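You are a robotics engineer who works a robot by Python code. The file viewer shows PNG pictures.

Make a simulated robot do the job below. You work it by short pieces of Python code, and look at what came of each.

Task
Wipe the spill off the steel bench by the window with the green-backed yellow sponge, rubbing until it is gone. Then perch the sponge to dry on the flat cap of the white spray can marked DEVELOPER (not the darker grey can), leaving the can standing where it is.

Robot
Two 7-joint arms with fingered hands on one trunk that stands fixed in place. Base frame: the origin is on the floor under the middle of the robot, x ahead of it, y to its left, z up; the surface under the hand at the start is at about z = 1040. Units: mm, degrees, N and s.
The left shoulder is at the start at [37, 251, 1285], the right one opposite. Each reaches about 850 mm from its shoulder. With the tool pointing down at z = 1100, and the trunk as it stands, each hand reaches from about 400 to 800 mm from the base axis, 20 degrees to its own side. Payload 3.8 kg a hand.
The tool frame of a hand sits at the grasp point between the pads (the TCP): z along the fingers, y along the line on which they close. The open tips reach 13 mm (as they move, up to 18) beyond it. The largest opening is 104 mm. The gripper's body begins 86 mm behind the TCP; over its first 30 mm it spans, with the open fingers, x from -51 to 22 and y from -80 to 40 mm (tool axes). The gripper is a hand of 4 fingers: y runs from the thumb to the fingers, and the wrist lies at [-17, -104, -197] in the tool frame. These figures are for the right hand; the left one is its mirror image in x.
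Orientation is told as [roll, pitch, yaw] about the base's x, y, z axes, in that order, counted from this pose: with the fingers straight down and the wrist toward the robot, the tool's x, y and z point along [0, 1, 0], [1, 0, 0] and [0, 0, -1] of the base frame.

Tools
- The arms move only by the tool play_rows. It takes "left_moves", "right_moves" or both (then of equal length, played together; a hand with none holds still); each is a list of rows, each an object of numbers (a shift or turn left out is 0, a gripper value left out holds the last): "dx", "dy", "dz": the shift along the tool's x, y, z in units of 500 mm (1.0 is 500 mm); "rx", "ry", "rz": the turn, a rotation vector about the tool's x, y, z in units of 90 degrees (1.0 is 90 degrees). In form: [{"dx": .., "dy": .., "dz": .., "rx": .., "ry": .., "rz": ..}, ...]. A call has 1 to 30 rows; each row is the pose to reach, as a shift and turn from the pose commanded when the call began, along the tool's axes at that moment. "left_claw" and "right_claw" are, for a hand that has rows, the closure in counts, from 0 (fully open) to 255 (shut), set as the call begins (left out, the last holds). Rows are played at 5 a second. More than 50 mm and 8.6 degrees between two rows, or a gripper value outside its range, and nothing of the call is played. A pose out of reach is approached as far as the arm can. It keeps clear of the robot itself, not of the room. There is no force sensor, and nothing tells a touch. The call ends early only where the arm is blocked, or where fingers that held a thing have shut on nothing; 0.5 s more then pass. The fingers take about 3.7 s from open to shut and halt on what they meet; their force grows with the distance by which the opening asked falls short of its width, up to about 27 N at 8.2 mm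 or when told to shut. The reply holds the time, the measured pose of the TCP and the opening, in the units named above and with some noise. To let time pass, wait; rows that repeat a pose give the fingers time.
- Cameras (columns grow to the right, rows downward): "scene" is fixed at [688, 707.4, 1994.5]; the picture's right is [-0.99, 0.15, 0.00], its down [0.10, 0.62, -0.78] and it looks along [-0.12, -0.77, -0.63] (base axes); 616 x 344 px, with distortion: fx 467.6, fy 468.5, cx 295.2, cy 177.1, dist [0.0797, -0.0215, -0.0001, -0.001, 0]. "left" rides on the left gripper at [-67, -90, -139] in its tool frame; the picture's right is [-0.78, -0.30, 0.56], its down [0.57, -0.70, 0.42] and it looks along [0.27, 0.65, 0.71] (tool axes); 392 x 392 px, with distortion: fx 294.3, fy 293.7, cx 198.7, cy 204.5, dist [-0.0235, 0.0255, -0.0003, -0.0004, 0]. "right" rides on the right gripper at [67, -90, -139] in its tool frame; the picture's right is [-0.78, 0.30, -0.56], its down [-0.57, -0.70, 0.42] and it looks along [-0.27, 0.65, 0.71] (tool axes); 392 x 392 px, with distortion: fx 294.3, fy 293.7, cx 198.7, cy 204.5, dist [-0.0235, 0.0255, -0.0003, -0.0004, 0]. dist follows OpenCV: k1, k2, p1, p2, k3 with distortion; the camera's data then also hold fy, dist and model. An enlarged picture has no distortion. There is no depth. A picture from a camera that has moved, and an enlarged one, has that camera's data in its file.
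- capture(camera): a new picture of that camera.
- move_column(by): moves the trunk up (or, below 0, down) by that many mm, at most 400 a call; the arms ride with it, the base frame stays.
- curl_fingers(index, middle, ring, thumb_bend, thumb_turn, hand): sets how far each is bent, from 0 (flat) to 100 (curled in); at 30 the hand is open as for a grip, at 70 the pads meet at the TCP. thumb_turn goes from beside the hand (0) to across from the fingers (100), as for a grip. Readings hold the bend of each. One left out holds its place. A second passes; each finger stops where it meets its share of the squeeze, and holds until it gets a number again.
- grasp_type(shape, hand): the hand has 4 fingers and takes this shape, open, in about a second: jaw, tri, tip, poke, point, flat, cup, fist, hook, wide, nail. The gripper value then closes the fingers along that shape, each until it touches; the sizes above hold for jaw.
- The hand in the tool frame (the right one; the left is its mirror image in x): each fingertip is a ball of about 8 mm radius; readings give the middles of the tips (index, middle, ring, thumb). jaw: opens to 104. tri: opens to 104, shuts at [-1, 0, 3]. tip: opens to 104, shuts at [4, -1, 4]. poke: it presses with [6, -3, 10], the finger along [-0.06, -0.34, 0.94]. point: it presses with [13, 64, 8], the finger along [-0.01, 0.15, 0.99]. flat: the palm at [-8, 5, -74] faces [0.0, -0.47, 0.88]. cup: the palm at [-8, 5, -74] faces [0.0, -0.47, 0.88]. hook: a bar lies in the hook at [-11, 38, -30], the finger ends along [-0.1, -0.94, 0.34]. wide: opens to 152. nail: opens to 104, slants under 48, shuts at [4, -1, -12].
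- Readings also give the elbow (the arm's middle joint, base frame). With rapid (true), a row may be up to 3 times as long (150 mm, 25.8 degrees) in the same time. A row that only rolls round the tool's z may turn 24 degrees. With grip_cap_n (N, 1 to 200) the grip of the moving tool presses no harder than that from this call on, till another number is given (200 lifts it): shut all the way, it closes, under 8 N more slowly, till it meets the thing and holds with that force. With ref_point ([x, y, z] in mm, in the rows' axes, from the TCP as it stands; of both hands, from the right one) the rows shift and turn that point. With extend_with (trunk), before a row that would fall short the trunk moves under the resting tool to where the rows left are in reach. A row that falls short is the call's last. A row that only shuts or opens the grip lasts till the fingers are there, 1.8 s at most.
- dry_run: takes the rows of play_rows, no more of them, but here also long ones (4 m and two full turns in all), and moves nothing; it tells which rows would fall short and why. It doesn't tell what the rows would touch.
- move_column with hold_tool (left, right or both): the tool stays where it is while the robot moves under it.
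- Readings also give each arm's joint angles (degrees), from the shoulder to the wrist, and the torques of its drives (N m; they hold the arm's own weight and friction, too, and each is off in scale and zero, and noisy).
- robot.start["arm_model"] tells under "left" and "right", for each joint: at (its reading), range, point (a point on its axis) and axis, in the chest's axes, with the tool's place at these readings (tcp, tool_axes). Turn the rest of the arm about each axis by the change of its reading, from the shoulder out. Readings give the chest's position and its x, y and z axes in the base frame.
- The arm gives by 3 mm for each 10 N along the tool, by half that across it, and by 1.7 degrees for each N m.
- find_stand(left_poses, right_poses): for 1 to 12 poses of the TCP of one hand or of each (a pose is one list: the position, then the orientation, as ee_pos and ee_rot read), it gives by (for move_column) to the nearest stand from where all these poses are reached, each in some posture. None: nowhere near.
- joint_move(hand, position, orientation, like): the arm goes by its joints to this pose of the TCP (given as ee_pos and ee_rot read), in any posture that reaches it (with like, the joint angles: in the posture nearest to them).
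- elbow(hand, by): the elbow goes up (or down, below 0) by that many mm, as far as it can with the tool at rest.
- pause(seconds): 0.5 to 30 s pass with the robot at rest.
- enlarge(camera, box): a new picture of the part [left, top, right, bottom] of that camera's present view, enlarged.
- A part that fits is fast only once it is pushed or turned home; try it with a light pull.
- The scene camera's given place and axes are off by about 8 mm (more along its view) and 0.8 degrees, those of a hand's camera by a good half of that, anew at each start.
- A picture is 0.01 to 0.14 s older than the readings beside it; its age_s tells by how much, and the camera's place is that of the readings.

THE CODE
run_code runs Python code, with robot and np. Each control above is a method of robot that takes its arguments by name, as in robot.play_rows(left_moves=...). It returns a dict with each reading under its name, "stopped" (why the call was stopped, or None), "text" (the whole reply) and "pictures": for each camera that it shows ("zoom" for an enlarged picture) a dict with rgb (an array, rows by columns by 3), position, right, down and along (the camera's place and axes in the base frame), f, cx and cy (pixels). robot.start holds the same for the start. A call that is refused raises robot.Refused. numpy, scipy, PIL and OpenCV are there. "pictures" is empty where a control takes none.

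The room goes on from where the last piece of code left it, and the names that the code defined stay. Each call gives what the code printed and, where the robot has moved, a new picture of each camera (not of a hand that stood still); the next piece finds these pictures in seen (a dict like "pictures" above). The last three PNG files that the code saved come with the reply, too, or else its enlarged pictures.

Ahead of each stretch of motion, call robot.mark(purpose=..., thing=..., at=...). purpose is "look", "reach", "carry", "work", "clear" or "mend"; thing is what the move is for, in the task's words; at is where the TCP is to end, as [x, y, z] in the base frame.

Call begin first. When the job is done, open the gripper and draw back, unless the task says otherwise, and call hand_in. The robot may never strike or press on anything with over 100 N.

Request:
begin()

```text
The code runs in /workdir/runs/start0.
clock: 0.0
left_ee_pos: [541.8, 97.2, 1429.7]
left_ee_rot: [-0.1, 0.0, 0.0]
left_width: 103.8
left_shape: jaw
left_bend: [30.0, 30.0, 30.0, 30.0, 98.0]
left_fingertips: [[-12.9, 58.7, 3.0], [10.9, 60.4, 4.2], [35.2, 59.8, 0.3], [-0.3, -59.6, 1.4]]
left_joint angles: [112.3, 11.8, -50.4, 70.6, 59.1, -115.6, 45.5]
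left_joint torques: [19.67, -0.01, 3.57, -0.12, -0.49, 0.64, -0.06]
left_elbow: [332.5, 293.1, 1409.3]
right_ee_pos: [463.8, -378.7, 1365.9]
right_ee_rot: [0.1, 0.1, 0.1]
right_width: 103.5
right_shape: jaw
right_bend: [30.0, 30.0, 30.0, 30.0, 98.0]
right_fingertips: [[12.5, 60.1, 2.8], [-11.2, 59.6, 4.0], [-35.5, 58.6, -0.4], [0.0, -59.6, 1.3]]
right_joint angles: [96.4, 56.6, -37.7, 99.2, -105.2, 115.1, -149.0]
right_joint torques: [15.03, -0.35, 6.92, 0.09, -0.24, -0.69, 0.04]
right_elbow: [228.9, -510.6, 1321.7]
trunk travel left (down, up): [-436.0, 320.0]
chest position: [21.2, -1.5, 1285.6]
chest axes: [[0.9988, -0.0002, -0.0489], [0.0002, 1.0, 0.001], [0.0489, -0.001, 0.9988]]
at 0 s; pictures: scene, right, left
```

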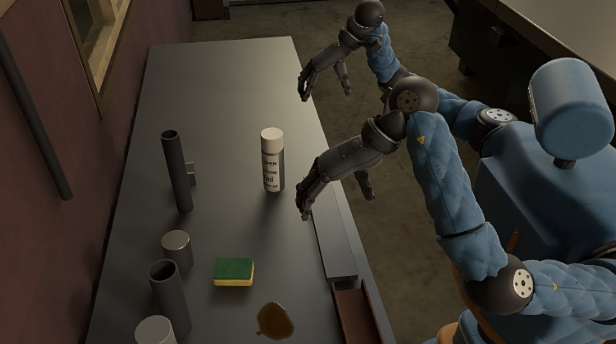

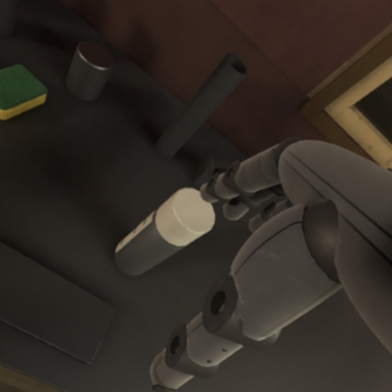

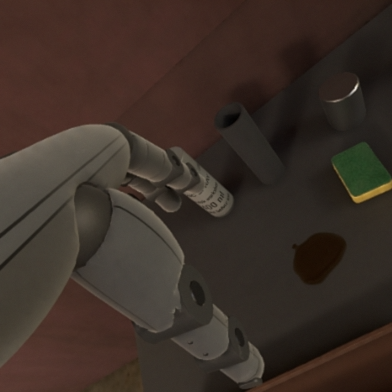

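```python
print(robot.start.keys())
for k,v in robot.start['pictures'].items():
    print(k,{a:b for a,b in v.items() if a!='rgb'})
print(robot.start['arm_model'])
from PIL import Image
z1=robot.enlarge(camera='scene',box=[230,115,320,205])['pictures']['zoom']
z2=robot.enlarge(camera='scene',box=[120,220,320,344])['pictures']['zoom']
z3=robot.enlarge(camera='left',box=[150,130,250,230])['pictures']['zoom']
print({a:b for a,b in z1.items() if a!='rgb'}, z1['rgb'].shape)
```

```text
dict_keys(['stopped', 'text', 'clock', 'left_ee_pos', 'left_ee_rot', 'left_width', 'left_shape', 'left_bend', 'left_fingertips', 'left_joint angles', 'left_joint torques', 'left_elbow', 'right_ee_pos', 'right_ee_rot', 'right_width', 'right_shape', 'right_bend', 'right_fingertips', 'right_joint angles', 'right_joint torques', 'right_elbow', 'trunk travel left (down, up)', 'chest position', 'chest axes', 'pictures', 'arm_model'])
scene {'position': array([ 688. ,  707.4, 1994.5]), 'right': array([-0.9884,  0.1516,  0.    ]), 'down': array([ 0.0957,  0.6239, -0.7756]), 'along': array([-0.1176, -0.7666, -0.6312]), 'f': 467.6, 'cx': 295.2, 'cy': 177.1, 'fy': 468.5, 'dist': array([ 0.0797, -0.0215, -0.0001, -0.001 ,  0.    ]), 'model': 'radial', 'age_s': 0.025}
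right {'position': array([ 373.3, -313.1, 1507.2]), 'right': array([ 0.2963, -0.777 ,  0.5554]), 'down': array([-0.7018, -0.5716, -0.4252]), 'along': array([ 0.6478, -0.2638, -0.7146]), 'f': 294.3, 'cx': 198.7, 'cy': 204.5, 'fy': 293.7, 'dist': array([-0.0235,  0.0255, -0.0003, -0.0004,  0.    ]), 'model': 'radial', 'age_s': 0.037}
left {'position': array([ 453.3,   30.6, 1569.4]), 'right': array([-0.2966, -0.7756, -0.5571]), 'down': array([-0.7018,  0.5727, -0.4236]), 'along': array([ 0.6477,  0.2654, -0.7143]), 'f': 294.3, 'cx': 198.7, 'cy': 204.5, 'fy': 293.7, 'dist': array([-0.0235,  0.0255, -0.0003, -0.0004,  0.    ]), 'model': 'radial', 'age_s': 0.04}
{'left': {'at': [112.28, 11.82, -50.39, 70.58, 59.1, -115.57, 45.5], 'range': [[-66.0, 170.0], [-23.0, 147.0], [-147.0, 147.0], [2.0, 144.0], [-164.0, 164.0], [-115.0, 115.0], [-172.0, 172.0]], 'point': [[15.8, 182.9, 0.5], [15.8, 251.9, 0.5], [103.3, 271.8, 36.6], [304.5, 295.8, 140.2], [350.6, 247.8, 214.5], [392.8, 117.8, 363.8], [428.1, 117.7, 321.6]], 'axis': [[0.0, -1.0, 0.001], [-0.3822, 0.0009, 0.9241], [-0.9045, -0.2051, -0.3739], [0.4151, -0.6247, -0.6614], [-0.2084, 0.6423, -0.7376], [-0.5468, -0.7018, -0.4566], [-0.6415, 0.0007, 0.7671]], 'slides': [False, False, False, False, False, False, False], 'tcp': [507.0, 100.8, 172.8], 'tool_axes': [[-0.0005, 1.0, -0.0013], [0.9987, 0.0006, 0.0507], [0.0507, -0.0013, -0.9987]]}, 'right': {'at': [96.43, 56.6, -37.68, 99.22, -105.2, 115.14, -149.02], 'range': [[-66.0, 170.0], [-23.0, 147.0], [-147.0, 147.0], [2.0, 144.0], [-164.0, 164.0], [-115.0, 115.0], [-172.0, 172.0]], 'point': [[15.8, -180.3, 0.9], [15.8, -249.4, 1.0], [68.7, -330.1, 7.2], [204.4, -508.5, 46.7], [253.1, -486.9, 131.0], [318.4, -392.4, 297.6], [353.7, -392.5, 255.4]], 'axis': [[0.0, -1.0, 0.001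], [0.1151, -0.001, -0.9933], [0.5468, -0.8348, 0.0642], [-0.7268, -0.4351, 0.5315], [0.3227, 0.4667, 0.8234], [-0.3946, 0.8571, -0.3311], [0.6417, -0.0008, -0.7669]], 'slides': [False, False, False, False, False, False, False], 'tcp': [432.7, -375.8, 106.6], 'tool_axes': [[0.0001, 1.0, -0.0009], [0.9987, -0.0001, 0.0509], [0.0509, -0.0009, -0.9987]]}}
{'position': array([ 688. ,  707.4, 1994.5]), 'right': array([-0.9884,  0.1516,  0.    ]), 'down': array([ 0.0957,  0.6239, -0.7756]), 'along': array([-0.1176, -0.7666, -0.6312]), 'f': 1805.7, 'cx': 385.6, 'cy': 238.8, 'age_s': 0.025} (346, 616, 3)
at 0 s; pictures: 002_zoom.png, 003_zoom.png, 004_zoom.png
```

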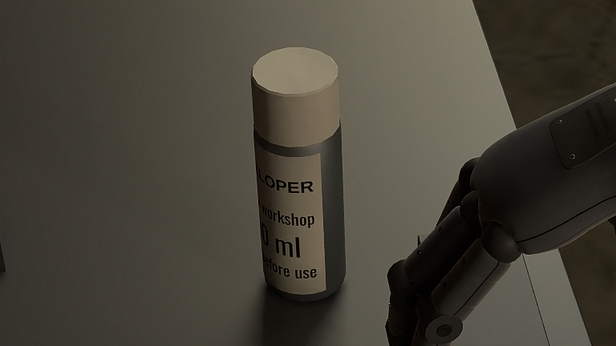

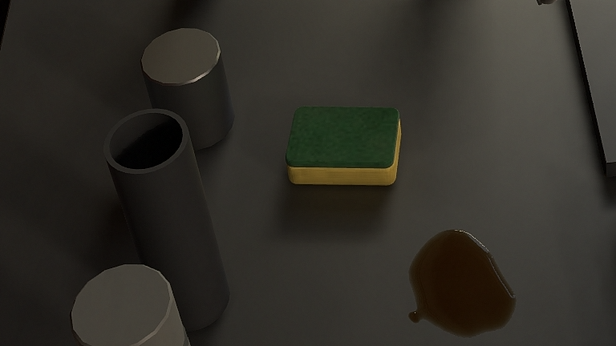

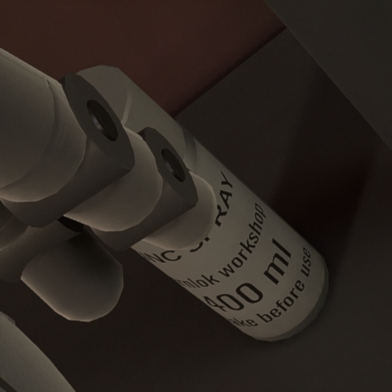

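```python
import cv2
def ray(c,u,v):
    if 'dist' in c:
        K=np.array([[c['f'],0,c['cx']],[0,c.get('fy',c['f']),c['cy']],[0,0,1]])
        x,y=cv2.undistortPoints(np.array([[[u,v]]],float),K,np.array(c['dist']))[0,0]
    else:
        x=(u-c['cx'])/c['f'];y=(v-c['cy'])/c['f']
    d=c['right']*x+c['down']*y+c['along']
    return np.array(c['position']),d/np.linalg.norm(d)
def onz(c,u,v,z):
    p,d=ray(c,u,v);return p+d*(z-p[2])/d[2]
def tri(*rs):
    A=np.zeros((3,3));b=np.zeros(3)
    for p,d in rs:
        M=np.eye(3)-np.outer(d,d);A+=M;b+=M@p
    X=np.linalg.solve(A,b)
    return X,[np.linalg.norm(np.cross(X-p,d)) for p,d in rs]
def proj(c,P):
    q=np.array(P,float)-c['position'];x=q@c['right']/(q@c['along']);y=q@c['down']/(q@c['along'])
    if 'dist' in c:
        k1,k2,p1,p2,k3=c['dist'];r=x*x+y*y;s=1+k1*r+k2*r*r
        x,y=x*s+2*p1*x*y+p2*(r+2*x*x),y*s+p1*(r+2*y*y)+2*p2*x*y
    return np.array([c['cx']+c['f']*x,c['cy']+c.get('fy',c['f'])*y])
def save(c,name,s=2,g=0.6):
    im=(255*(c['rgb']/255.)**g).astype(np.uint8)
    Image.fromarray(cv2.resize(im,None,fx=s,fy=s,interpolation=cv2.INTER_CUBIC)).save(name)
def zoom(cam,box): return robot.enlarge(camera=cam,box=box)['pictures']['zoom']
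np.set_printoptions(precision=1,suppress=True)
sS=zoom('scene',[185,245,285,301]); sL=zoom('left',[320,135,392,207]); sR=zoom('right',[0,58,66,124])
save(sS,'a.png');save(sL,'b.png');save(sR,'c.png')
```

```text
at 0 s; pictures: a.png, b.png, c.png
```

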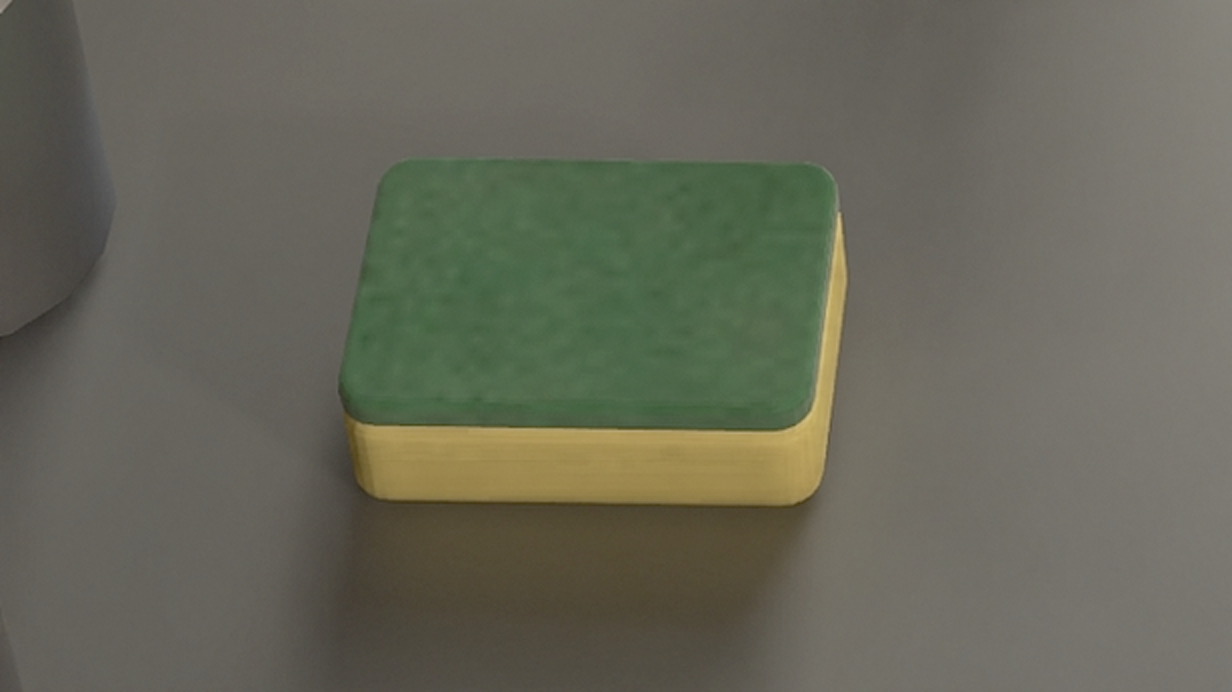

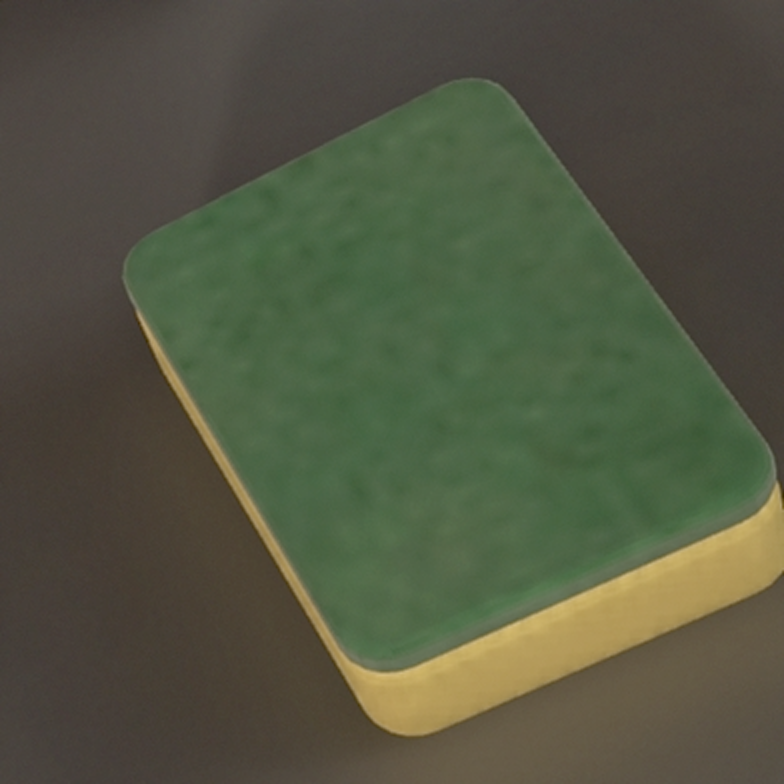

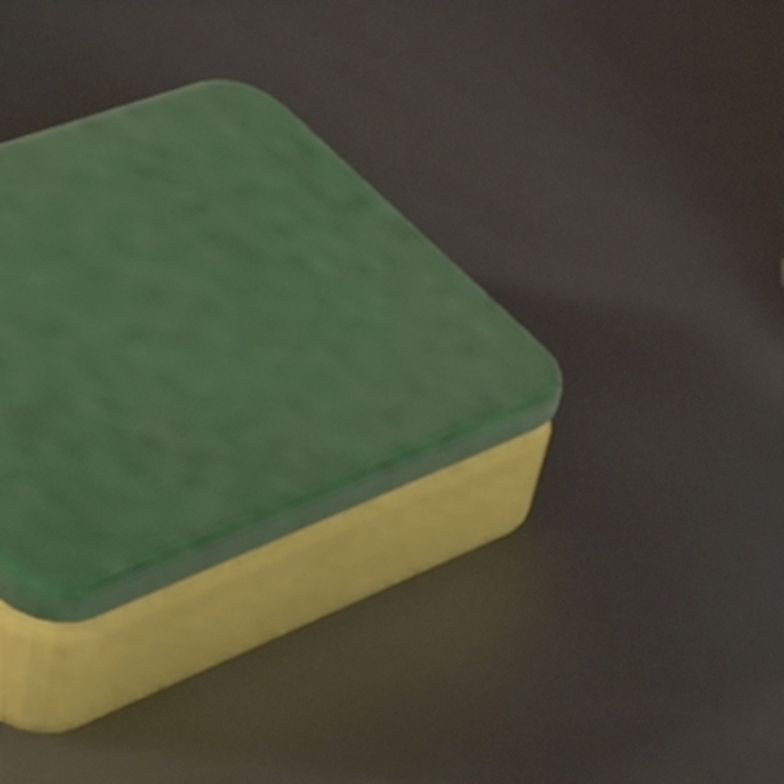

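```python
S={'pm':(385,157),'mm':(842,163),'mp':(808,408),'pp':(333,401)}
L={'pp':(112,255),'pm':(488,60),'mm':(792,482),'mp':(357,675)}
Rr={'pp':(238,68),'pm':(583,387),'mm':(35,612)}
h=lambda p:(p[0]/2-.25,p[1]/2-.25)
for k in S:
    rs=[ray(sS,*h(S[k])),ray(sL,*h(L[k]))]
    print(k,tri(*rs))
    if k in Rr:
        print('   3',tri(*rs,ray(sR,*h(Rr[k]))), 'LR',tri(rs[1],ray(sR,*h(Rr[k]))))
    print('   z1070',onz(sS,*h(S[k]),1070),onz(sL,*h(L[k]),1070))
cS=zoom('scene',[240,120,305,198]); cR=zoom('right',[105,175,225,295]); pL=zoom('left',[280,220,360,300])
save(cS,'a.png');save(cR,'b.png');save(pL,'c.png')
```

```text
pm (array([ 770.3, -117. , 1087.2]), [np.float64(9.07013496596123), np.float64(9.070134965961062)])
   3 (array([ 774.2, -124.9, 1075.9]), [np.float64(10.008629415142638), np.float64(10.392461804823434), np.float64(3.677113579351317)]) LR (array([ 783.8, -126.8, 1071. ]), [np.float64(5.327376462132513), np.float64(5.327376462132403)])
   z1070 [ 766.2 -122.4 1070. ] [ 790.7 -129.5 1070. ]
mm (array([ 678.8,  -99.3, 1089.2]), [np.float64(9.944996663428428), np.float64(9.944996663428183)])
   3 (array([ 682.1, -108.1, 1076.2]), [np.float64(11.488895193662977), np.float64(10.837863723592154), np.float64(3.9301028474685826)]) LR (array([ 691.7, -109.8, 1070.2]), [np.float64(4.9721400775535605), np.float64(4.972140077553595)])
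   z1070 [ 671.9 -106.3 1070. ] [ 697.2 -111.8 1070. ]
mp (array([ 691.1,  -39.5, 1086. ]), [np.float64(9.981036569072318), np.float64(9.9810365690723)])
   z1070 [ 684.   -43.3 1070. ] [ 708.6  -48.2 1070. ]
pp (array([ 782.5,  -56.9, 1084.2]), [np.float64(8.979722556966326), np.float64(8.979722556966276)])
   3 (array([ 785.4,  -62.3, 1075.2]), [np.float64(9.439076837316307), np.float64(10.097261025631294), np.float64(3.2546305167620564)]) LR (array([ 793.8,  -63.5, 1071.6]), [np.float64(5.4218392431744835), np.float64(5.421839243174528)])
   z1070 [ 777.9  -59.5 1070. ] [ 801.3  -65.8 1070. ]
at 0 s; pictures: a.png, b.png, c.png
```

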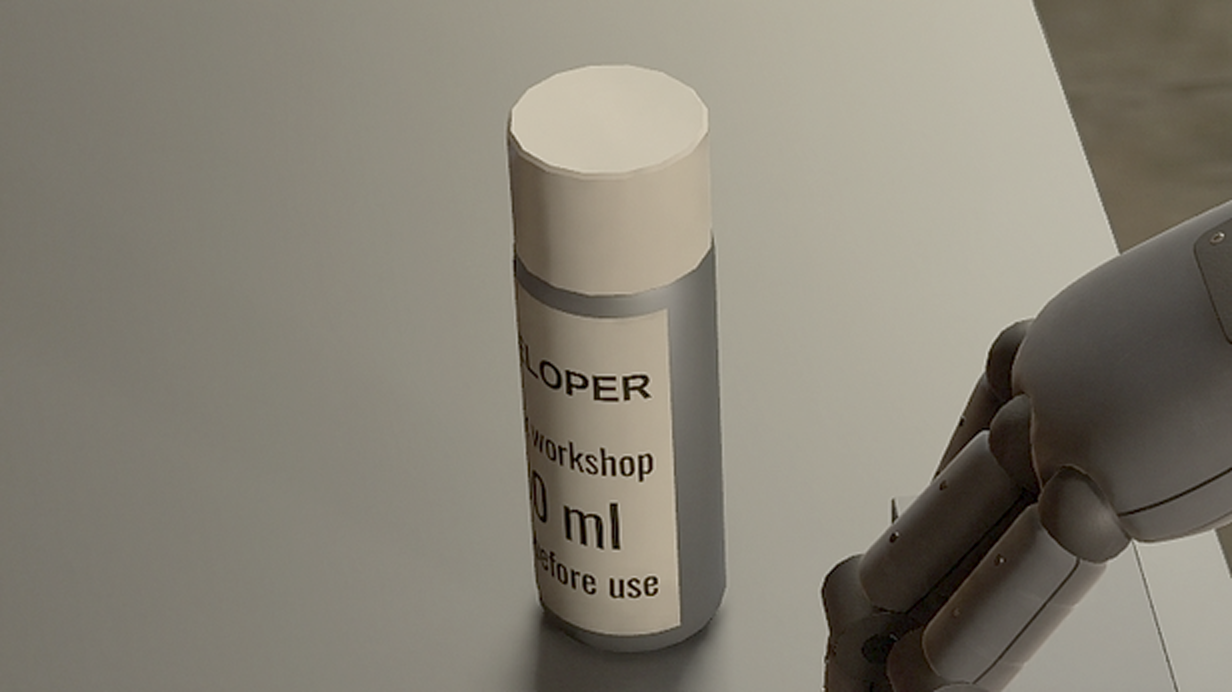

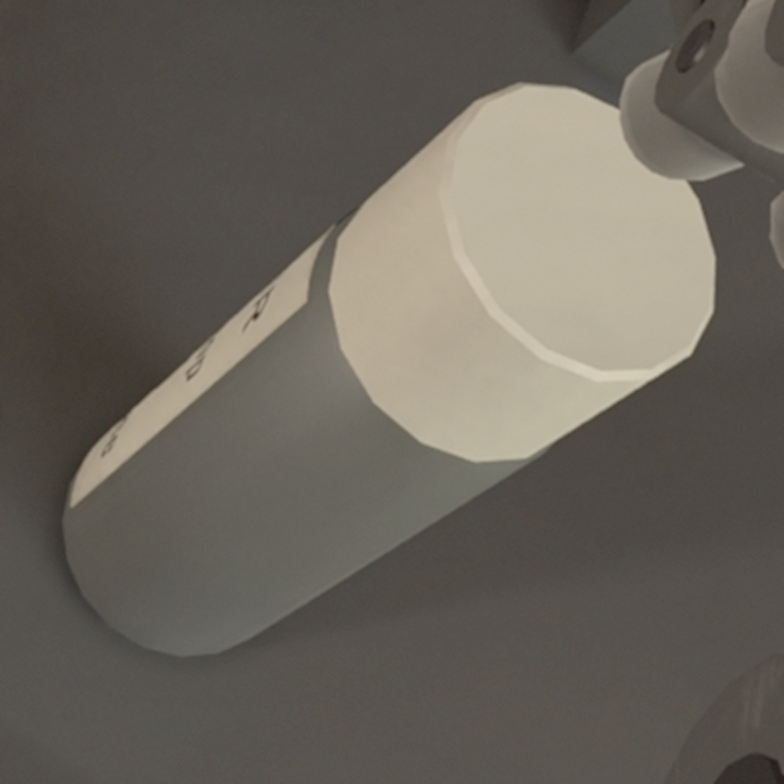

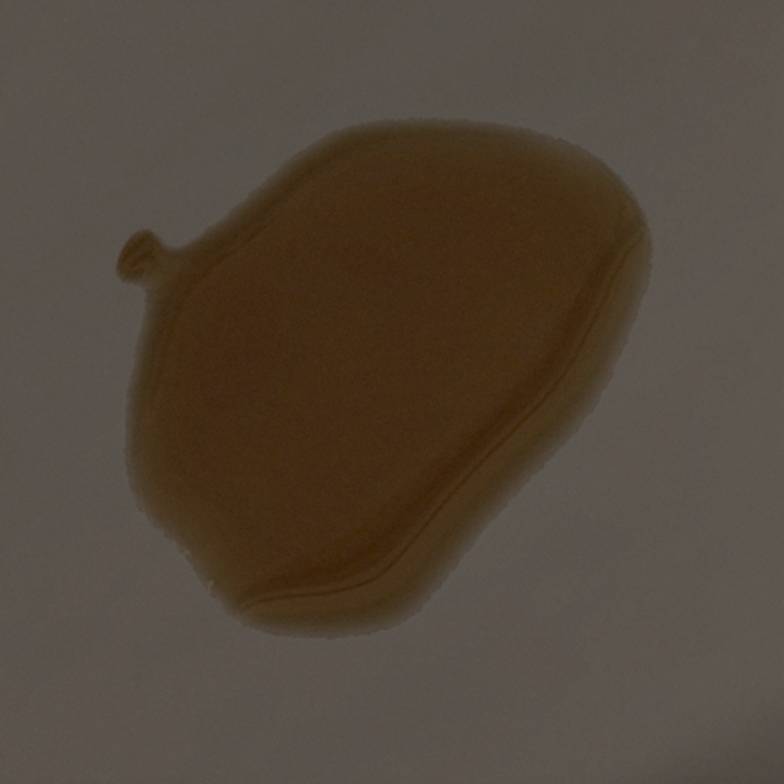

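```python
tS=zoom('scene',[130,220,310,344]); tL=zoom('left',[205,55,375,225]); tR=zoom('right',[55,25,255,225])
save(tS,'a.png');save(tL,'b.png');save(tR,'c.png')
```

```text
at 0 s; pictures: a.png, b.png, c.png
```

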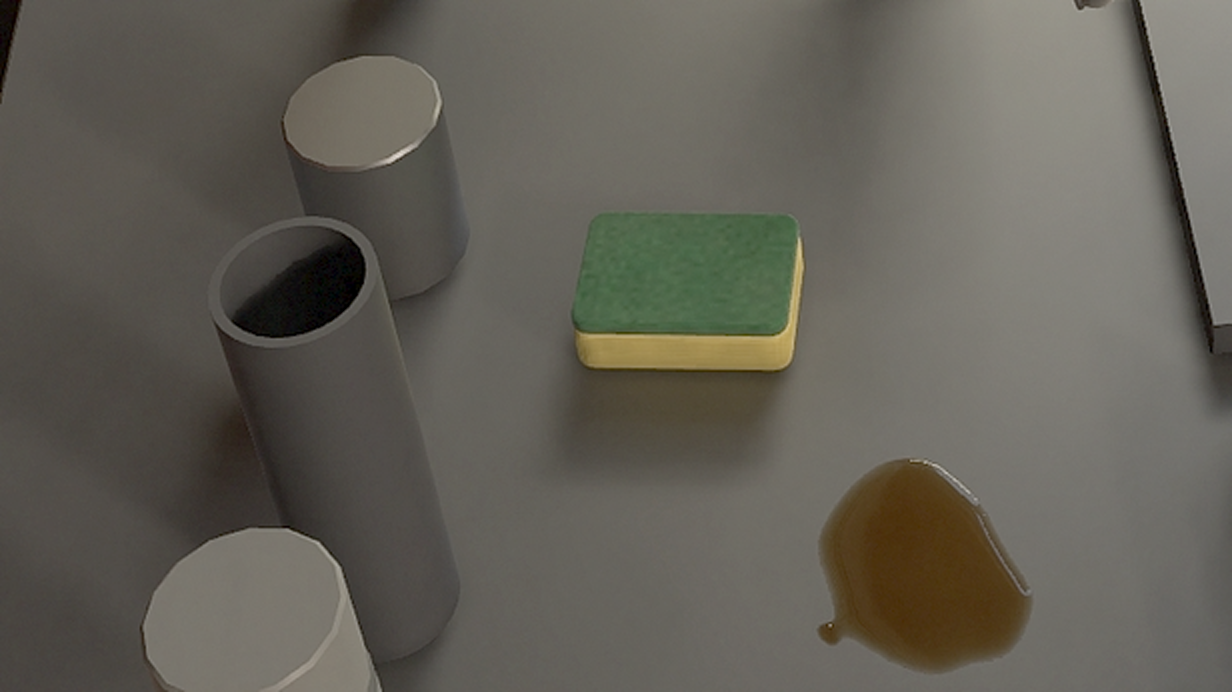

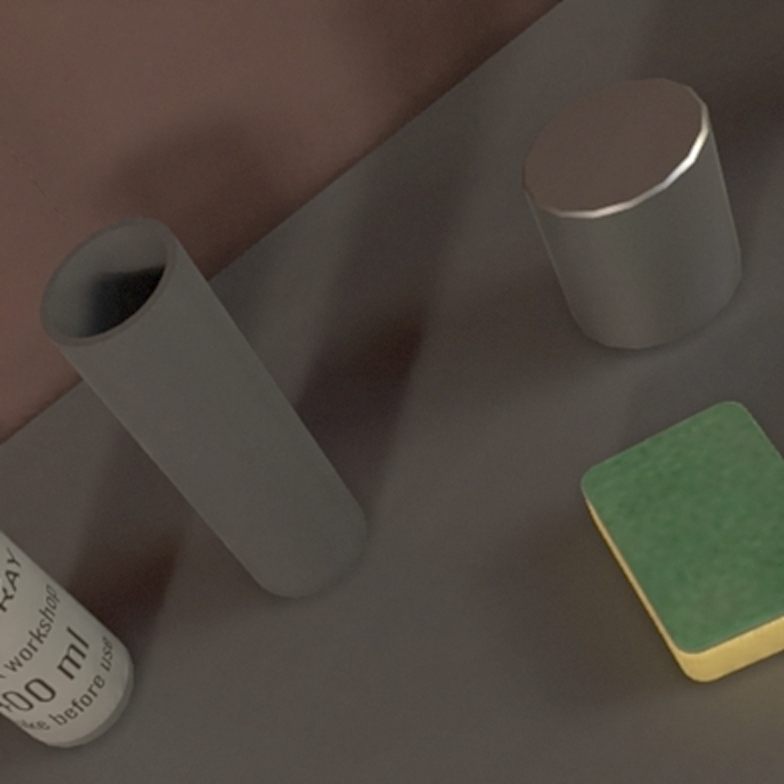

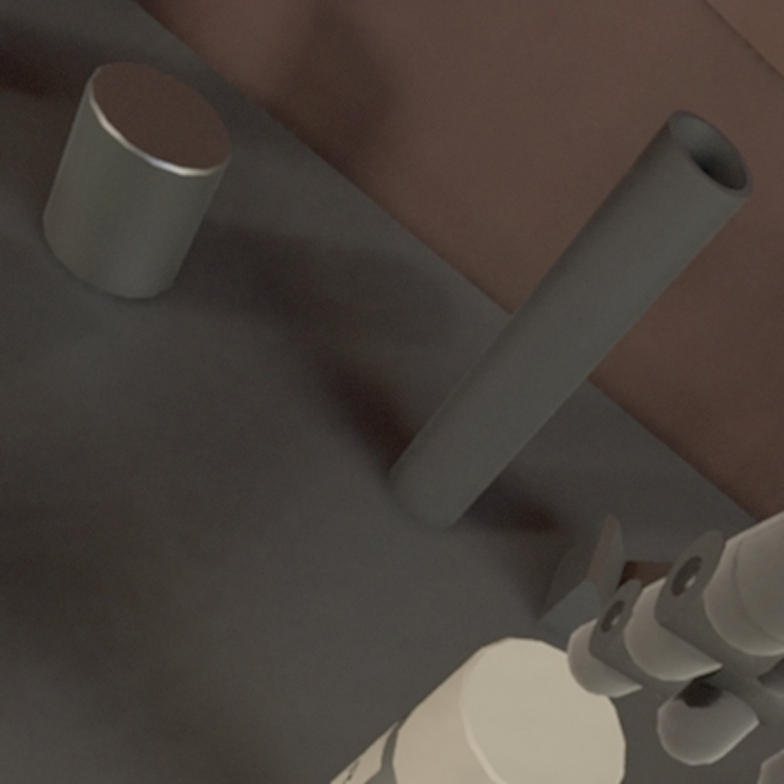

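```python
P0=robot.start['pictures']
save(P0['scene'],'a.png');save(P0['left'],'b.png');
fS=zoom('scene',[275,130,405,235]);save(fS,'c.png')
```

```text
at 0 s; pictures: a.png, b.png, c.png
```

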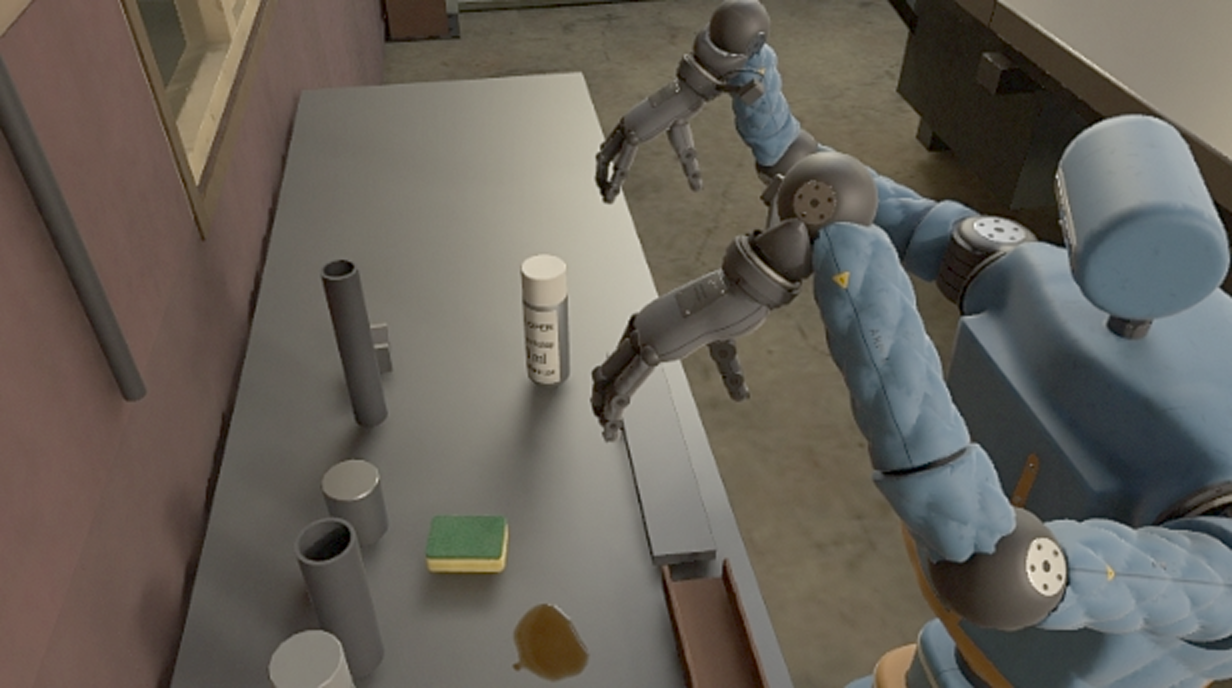

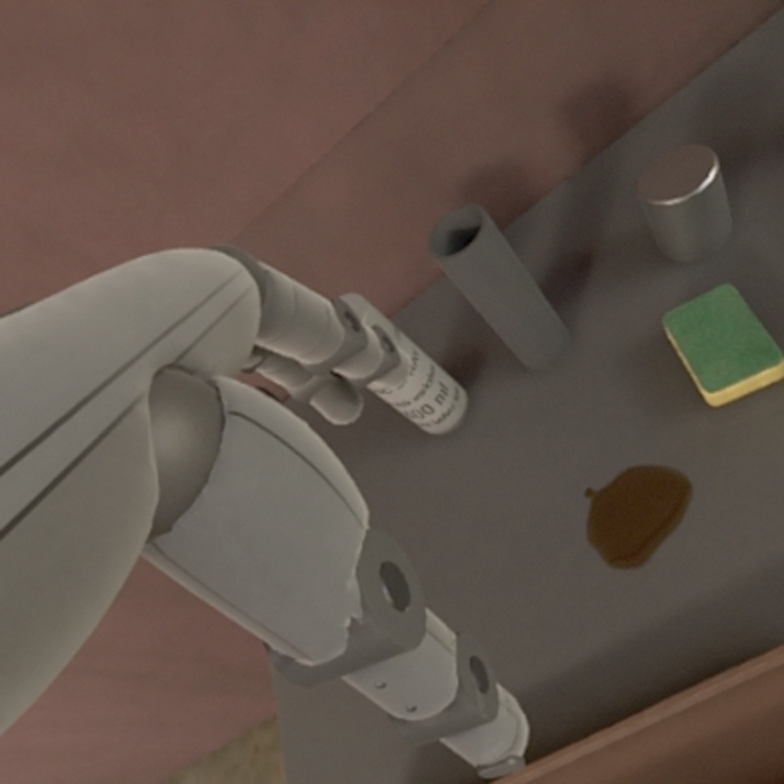

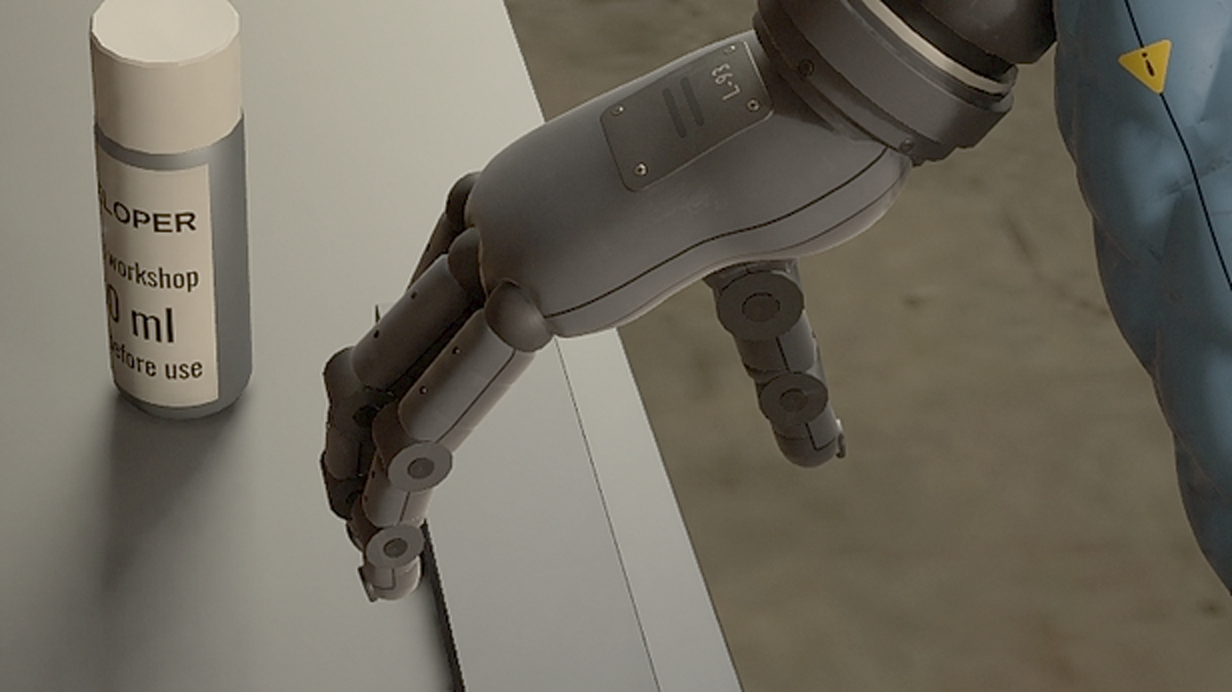

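```python
gS=zoom('scene',[285,55,365,108]);save(gS,'a.png')
uS=zoom('scene',[140,120,220,220]);save(uS,'b.png')
kS=zoom('scene',[290,230,420,344]);save(kS,'c.png')
from scipy.spatial.transform import Rotation as Ro
R0=np.array([[0,1,0],[1,0,0],[0,0,-1.]]).T
def Rof(rpy): return Ro.from_euler('xyz',rpy,degrees=True).as_matrix()@R0
def rpyof(R): return Ro.from_matrix(R@R0.T).as_euler('xyz',degrees=True)
st=robot.start
for hd,c in (('left',fS),('right',gS)):
    for t in st[hd+'_fingertips']:
        P=np.array(st[hd+'_ee_pos'])+Rof(st[hd+'_ee_rot'])@t
        print(hd,P,2*proj(c,P)+.5, 2*proj(P0[hd],P)+.5)
```

```text
left [ 600.5   84.3 1426.7] [291.7 469.3] [381.7 375.9]
left [ 602.2  108.1 1425.5] [298.3 532.4] [333.4 411.8]
left [ 601.6  132.4 1429.3] [314.1 584.6] [279.5 445.1]
left [ 482.2   96.9 1428.3] [725.  451.6] [477.3 739.5]
right [ 523.9 -366.1 1363. ] [221.1 627.3] [413.6 371. ]
right [ 523.4 -389.8 1361.8] [205.8 574. ] [459.8 410.3]
right [ 522.5 -414.1 1366.1] [192.7 496.6] [514.2 443.6]
right [ 404.2 -378.8 1364.7] [790.2 543.6] [318.1 730.5]
at 0 s; pictures: a.png, b.png, c.png
```

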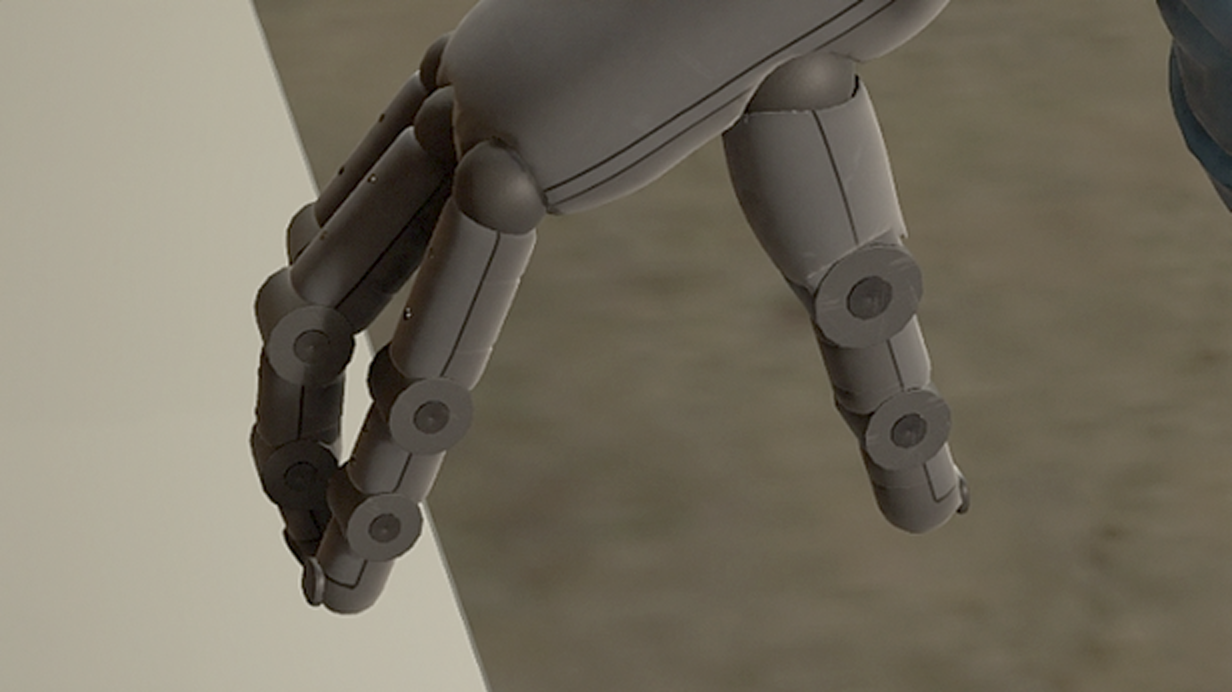

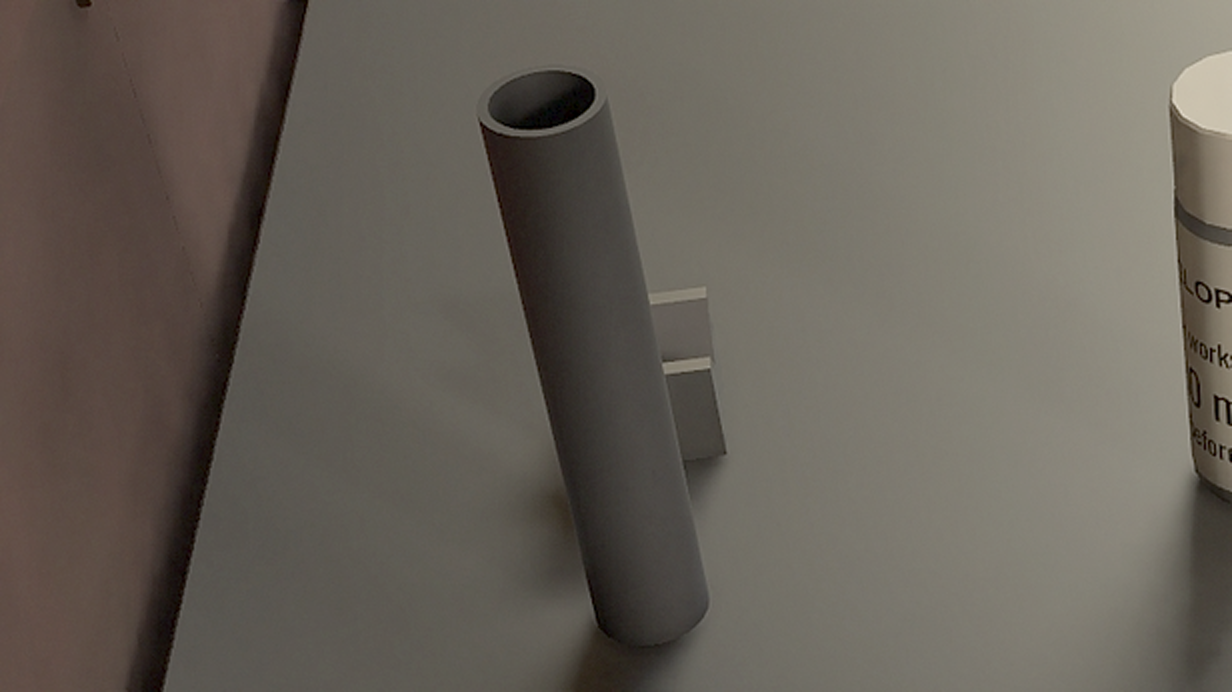

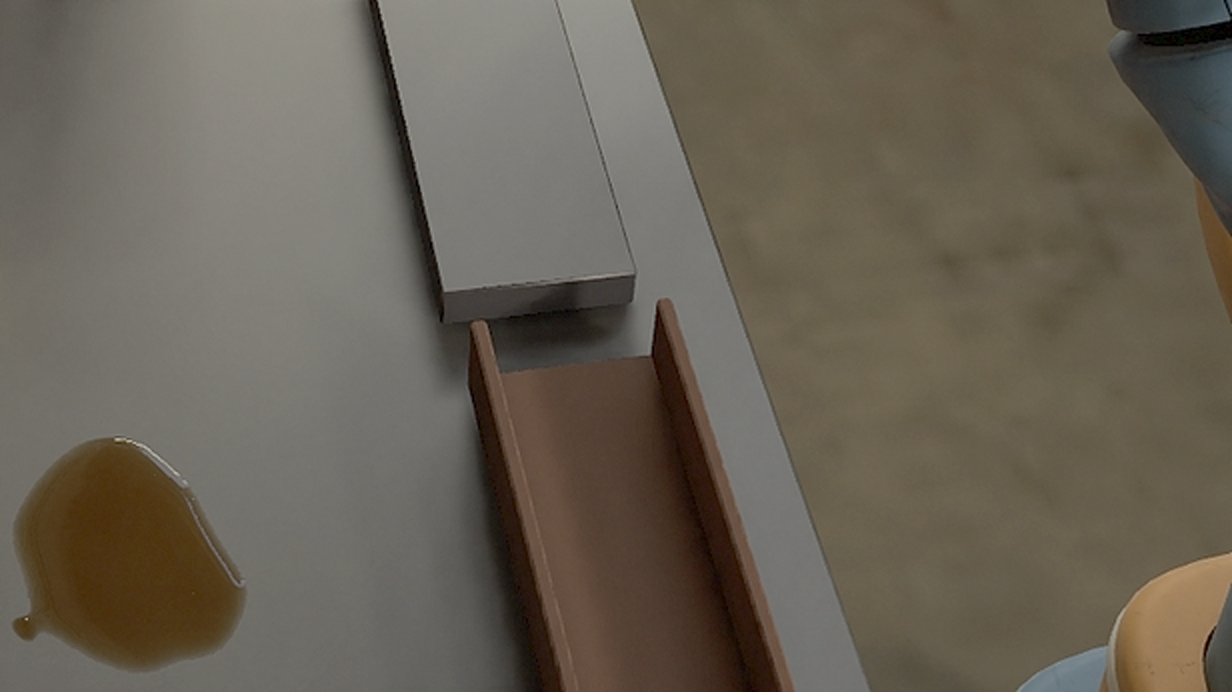

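```python
from scipy.optimize import least_squares
obs=[] # (camname, cam, pointname, (u,v) in 2x, sigma_mrad)
for k in S: obs.append(('scene',sS,k,S[k],1))
for k in L: obs.append(('left',sL,k,L[k],1.5))
for k in Rr: obs.append(('right',sR,k,Rr[k],1.5))
obs+=[('scene',tS,'drop',(829,633),.7),('left',pL,'drop',(138,255),1.2),
('scene',tS,'cyl',(362,111),.7),('left',tL,'cyl',(616,146),1.5),('right',tR,'cyl',(161,117),1.5),
('scene',tS,'tube',(294,281),.7),('left',tL,'tube',(109,283),1.5),
('scene',uS,'tube2',(542,101),.7),('right',tR,'tube2',(710,153),1.5),
('scene',cS,'can',(609,119),.7),('right',cR,'can',(583,228),1.5),
('scene',uS,'vb',(726,454),1),('right',cR,'vb',(573,52),2),
('scene',fS,'Lring',(393,573),1.5),('scene',fS,'Lthumb',(808,437),1.5),('scene',gS,'Rindex',(350,582),1.5),('scene',gS,'Rthumb',(917,492),1.5)]
def tipw(r,hd,i): return np.array(r[hd+'_ee_pos'])+Rof(r[hd+'_ee_rot'])@r[hd+'_fingertips'][i]
known={'Lring':tipw(st,'left',2),'Lthumb':tipw(st,'left',3),'Rindex':tipw(st,'right',0),'Rthumb':tipw(st,'right',3)}
def corr(c,e):
    M=np.array([c['right'],c['down'],c['along']]).T
    M2=M@Ro.from_rotvec(np.radians(e[3:])).as_matrix()
    d=dict(c);d['position']=c['position']+M@e[:3];d['right'],d['down'],d['along']=M2.T
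    return d
CN=['scene','left','right']
same=[('pp','pm'),('pm','mm'),('mm','mp'),('drop','vb')]
def BA(zprior=5,verbose=True):
    global E,PT
    names=sorted({o[2] for o in obs}-set(known))
    x0=np.concatenate([np.zeros(18)]+[tri(*[ray(o[1],*h(o[3])) for o in obs if o[2]==n])[0] for n in names])
    def f(x):
        E={n:x[6*i:6*i+6] for i,n in enumerate(CN)};PT=dict(known);PT.update({n:x[18+3*i:21+3*i] for i,n in enumerate(names)})
        r=[]
        for cn,c,n,uv,s in obs:
            r+=list((proj(corr(c,E[cn]),PT[n])-h(uv))/c['f']*1000/s)
        r+=list(E['scene']/[6,6,10,.6,.6,.6])+list(E['left']/[3,3,5,.35,.35,.35])+list(E['right']/[3,3,5,.35,.35,.35])
        r+=[(PT[a][2]-PT[b][2])/.7 for a,b in same]+[(PT['drop'][2]-1040)/zprior]
        return np.array(r)
    s=least_squares(f,x0);x=s.x;sd=np.sqrt(np.diag(np.linalg.inv(s.jac.T@s.jac)))
    E={n:x[6*i:6*i+6] for i,n in enumerate(CN)};PT={n:x[18+3*i:21+3*i] for i,n in enumerate(names)}
    if verbose:
        print('cost',s.cost)
        for n in CN: print(n,np.round(E[n],2).tolist())
        for i,n in enumerate(names): print(n,PT[n],sd[18+3*i:21+3*i])
        print([(o[0],o[2],s.fun[2*i:2*i+2]) for i,o in enumerate(obs) if np.abs(s.fun[2*i:2*i+2]).max()>1.5])
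BA()
```

```text
cost 8.245072780800944
scene [-8.79, 0.77, 13.55, -0.25, -0.78, 0.19]
left [-0.72, 1.47, 0.47, -0.36, -0.16, -0.18]
right [1.12, -0.97, -0.38, 0.13, 0.38, 0.46]
can [ 611.1 -412.8 1236.6] [1.7 3.1 2.4]
cyl [ 884.9 -147.8 1124.5] [2.8 2.9 2.9]
drop [ 702.4   87.4 1036.5] [2.4 2.5 3.1]
mm [ 697.1 -108.2 1066.8] [2.1 2.6 3. ]
mp [ 708.3  -44.6 1066.9] [2.3 2.5 3. ]
pm [ 790.9 -125.3 1066.6] [2.5 2.8 3. ]
pp [ 801.6  -61.4 1066.8] [2.6 2.7 3.1]
tube [ 880.7   42.7 1235.4] [2.5 2.4 2.6]
tube2 [ 881.6 -360.8 1295.5] [2.4 3.2 2.4]
vb [ 851.7 -457.1 1036.4] [3.2 4.3 3.1]
[]
at 0 s; pictures: none, as the robot has not moved
```

```python
ZT=1037
C=lambda c,n:corr(c,E[n])
sp=[(118,265),(150,230),(250,200),(340,128),(420,118),(570,142),(635,195),(652,250),(610,380),(500,520),(410,620),(330,638),(240,620),(135,500),(128,400)]
spill=np.array([onz(C(pL,'left'),*h(p),ZT) for p in sp]);print(spill)
print('plate',[onz(C(kS,'scene'),*h(p),ZT) for p in [(444,322),(632,302),(372,20)]])
print('chan',[onz(C(kS,'scene'),*h(p),ZT) for p in [(470,385),(535,690)]],[onz(C(kS,'scene'),*h(p),ZT+45) for p in [(478,324),(565,690),(664,301)]])
print('can dia',np.linalg.norm(onz(C(cS,'scene'),*h((511,121)),1236.6)-onz(C(cS,'scene'),*h((707,117)),1236.6)))
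print('zinc',onz(C(tS,'scene'),*h((244,612)),1236.6))
for yaw in (-10,80,-100):
  for hd in ('right','left'):
    for pit in (0,):
        r=robot.find_stand(**{hd+'_poses':[[749,-85,1058,0,pit,yaw]]})
        print(hd,yaw,r['text'][:300])
```

```text
[[ 702.6   91.7 1037. ]
 [ 705.4   82.9 1037. ]
 [ 699.9   63.9 1037. ]
 [ 702.8   42.5 1037. ]
 [ 696.1   29.6 1037. ]
 [ 677.3   11.  1037. ]
 [ 662.8    7.8 1037. ]
 [ 652.8   11.2 1037. ]
 [ 636.8   30.1 1037. ]
 [ 625.3   58.9 1037. ]
 [ 618.    81.2 1037. ]
 [ 621.9   94.6 1037. ]
 [ 632.3  106.6 1037. ]
 [ 661.   112.  1037. ]
 [ 678.3  103.5 1037. ]]
plate [array([ 521.6,  -26.2, 1037. ]), array([ 443.5,  -24.5, 1037. ]), array([ 520.8, -197.4, 1037. ])]
chan [array([ 517.4,    5.9, 1037. ]), array([ 521.1,  141.1, 1037. ])] [array([ 517.,   11., 1082.]), array([ 519.2,  169. , 1082. ]), array([ 443. ,   11.1, 1082. ])]
can dia 62.734745350100276
zinc [ 886.6  179.9 1236.6]
right -10 by: None
left -10 by: None
right 80 by: None
left 80 by: None
right -100 by: None
left -100 by: None
at 0 s; pictures: scene
```

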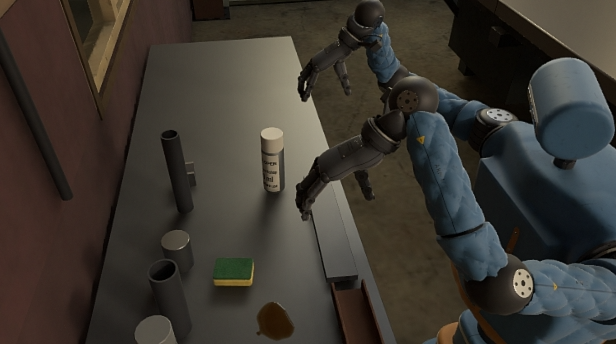

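```python
AM=robot.start['arm_model']
def fk(hd,q,r=st,full=False):
    m=AM[hd];R=np.eye(3);t=np.zeros(3);pts=[]
    for i in range(7):
        a=np.array(m['axis'][i]);p=np.array(m['point'][i]);pts.append(R@p+t)
        Ri=Ro.from_rotvec(a/np.linalg.norm(a)*np.radians(q[i]-m['at'][i])).as_matrix()
        t=t+R@(p-Ri@p);R=R@Ri
    Cx=np.array(r['chest axes']).T;cp=np.array(r['chest position'])
    P=cp+Cx@(R@m['tcp']+t);Rt=Cx@R@np.array(m['tool_axes']).T
    return (P,Rt,[cp+Cx@p for p in pts]) if full else (P,Rt)
for hd in ('left','right'):
    P,R,pts=fk(hd,st[hd+'_joint angles'],full=True);print(P,rpyof(R),np.array(pts))
for hd in ('right','left'):
  for P in ([749,-85,1058],[660,60,1058],[611,-413,1258]):
    for yaw in (-10,80 if hd=='right' else -100):
        out=[]
        for lean in (0,10,20,30,40):
            R=Ro.from_euler('z',-10,degrees=True).as_matrix()@Ro.from_euler('y',-lean,degrees=True).as_matrix()@Rof([0,0,yaw+10])
            r=robot.find_stand(**{hd+'_poses':[P+rpyof(R).tolist()]})
            out.append(r['by'])
        print(hd,P,yaw,out)
```

```text
[ 535.9   98.9 1433.6] [ 0.  -0.1  0. ] [[  37.   181.4 1285.5]
 [  37.1  250.4 1285.6]
 [ 126.2  270.2 1317.4]
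 [ 332.2  294.  1411.1]
 [ 381.8  245.8 1483.1]
 [ 431.1  115.6 1630. ]
 [ 464.3  115.6 1586.1]]
[ 458.7 -377.4 1370.3] [ 0.  -0.1 -0. ] [[  37.  -181.8 1285.5]
 [  37.  -250.9 1285.6]
 [  90.1 -331.6 1289.1]
 [ 227.6 -510.1 1321.6]
 [ 280.4 -488.6 1403.4]
 [ 354.  -394.3 1566.7]
 [ 387.2 -394.3 1522.8]]
right [749, -85, 1058] -10 [None, -200.0, -200.0, -300.0, -200.0]
right [749, -85, 1058] 80 [None, None, None, -200.0, -200.0]
right [660, 60, 1058] -10 [-100.0, -100.0, -100.0, -200.0, -200.0]
right [660, 60, 1058] 80 [None, None, -200.0, -200.0, -200.0]
right [611, -413, 1258] -10 [100.0, 0.0, 0.0, 0.0, 0.0]
right [611, -413, 1258] 80 [None, None, 100.0, 100.0, 100.0]
left [749, -85, 1058] -10 [None, None, -200.0, -300.0, -300.0]
left [749, -85, 1058] -100 [None, None, None, None, None]
left [660, 60, 1058] -10 [-200.0, -100.0, 0.0, 0.0, 0.0]
left [660, 60, 1058] -100 [None, None, -200.0, -200.0, -200.0]
left [611, -413, 1258] -10 [None, None, None, None, None]
left [611, -413, 1258] -100 [None, None, None, None, None]
at 0 s; pictures: scene
```

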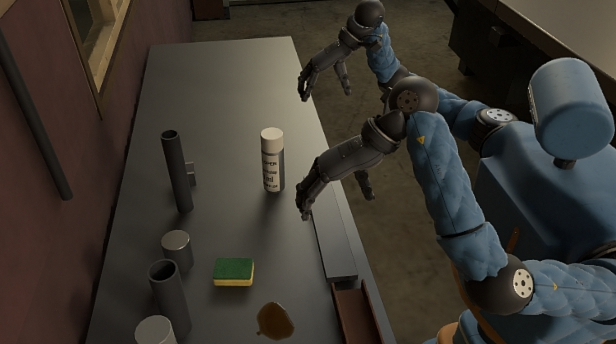

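```python
def rz(a): return Ro.from_euler('z',a,degrees=True).as_matrix()
def ry(a): return Ro.from_euler('y',a,degrees=True).as_matrix()
def rx(a): return Ro.from_euler('x',a,degrees=True).as_matrix()
def fs(*poses): return robot.find_stand(right_poses=[list(map(float,P))+rpyof(R).tolist() for P,R in poses])['by']
import time;t=time.time()
for roll in (0,10,20):
    print('A roll',roll,[(l,fs(([749,-85,1056],rz(-10)@ry(-l)@rx(roll)@R0))) for l in (0,2,4,6,8,10)])
for yaw in (80,70,60):
    print('B yaw',yaw,[(l,fs(([749,-85,1056],rz(yaw)@rx(-l)@R0))) for l in (15,20,23,26,30,35)])
print([(x,fs(([x,-85,1056],rz(-10)@R0))) for x in range(680,760,8)])
print(time.time()-t)
```

```text
A roll 0 [(0, None), (2, None), (4, -200.0), (6, -200.0), (8, -200.0), (10, -200.0)]
A roll 10 [(0, -200.0), (2, -200.0), (4, -200.0), (6, -200.0), (8, -200.0), (10, -200.0)]
A roll 20 [(0, -200.0), (2, -200.0), (4, -200.0), (6, -200.0), (8, -200.0), (10, -200.0)]
B yaw 80 [(15, None), (20, None), (23, None), (26, None), (30, -200.0), (35, -200.0)]
B yaw 70 [(15, None), (20, None), (23, None), (26, -200.0), (30, -200.0), (35, -200.0)]
B yaw 60 [(15, None), (20, None), (23, -200.0), (26, -200.0), (30, -200.0), (35, -200.0)]
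[(680, -200.0), (688, -200.0), (696, -200.0), (704, -200.0), (712, -200.0), (720, -200.0), (728, -200.0), (736, -200.0), (744, None), (752, None)]
7.221611976623535
at 0 s; pictures: scene
```

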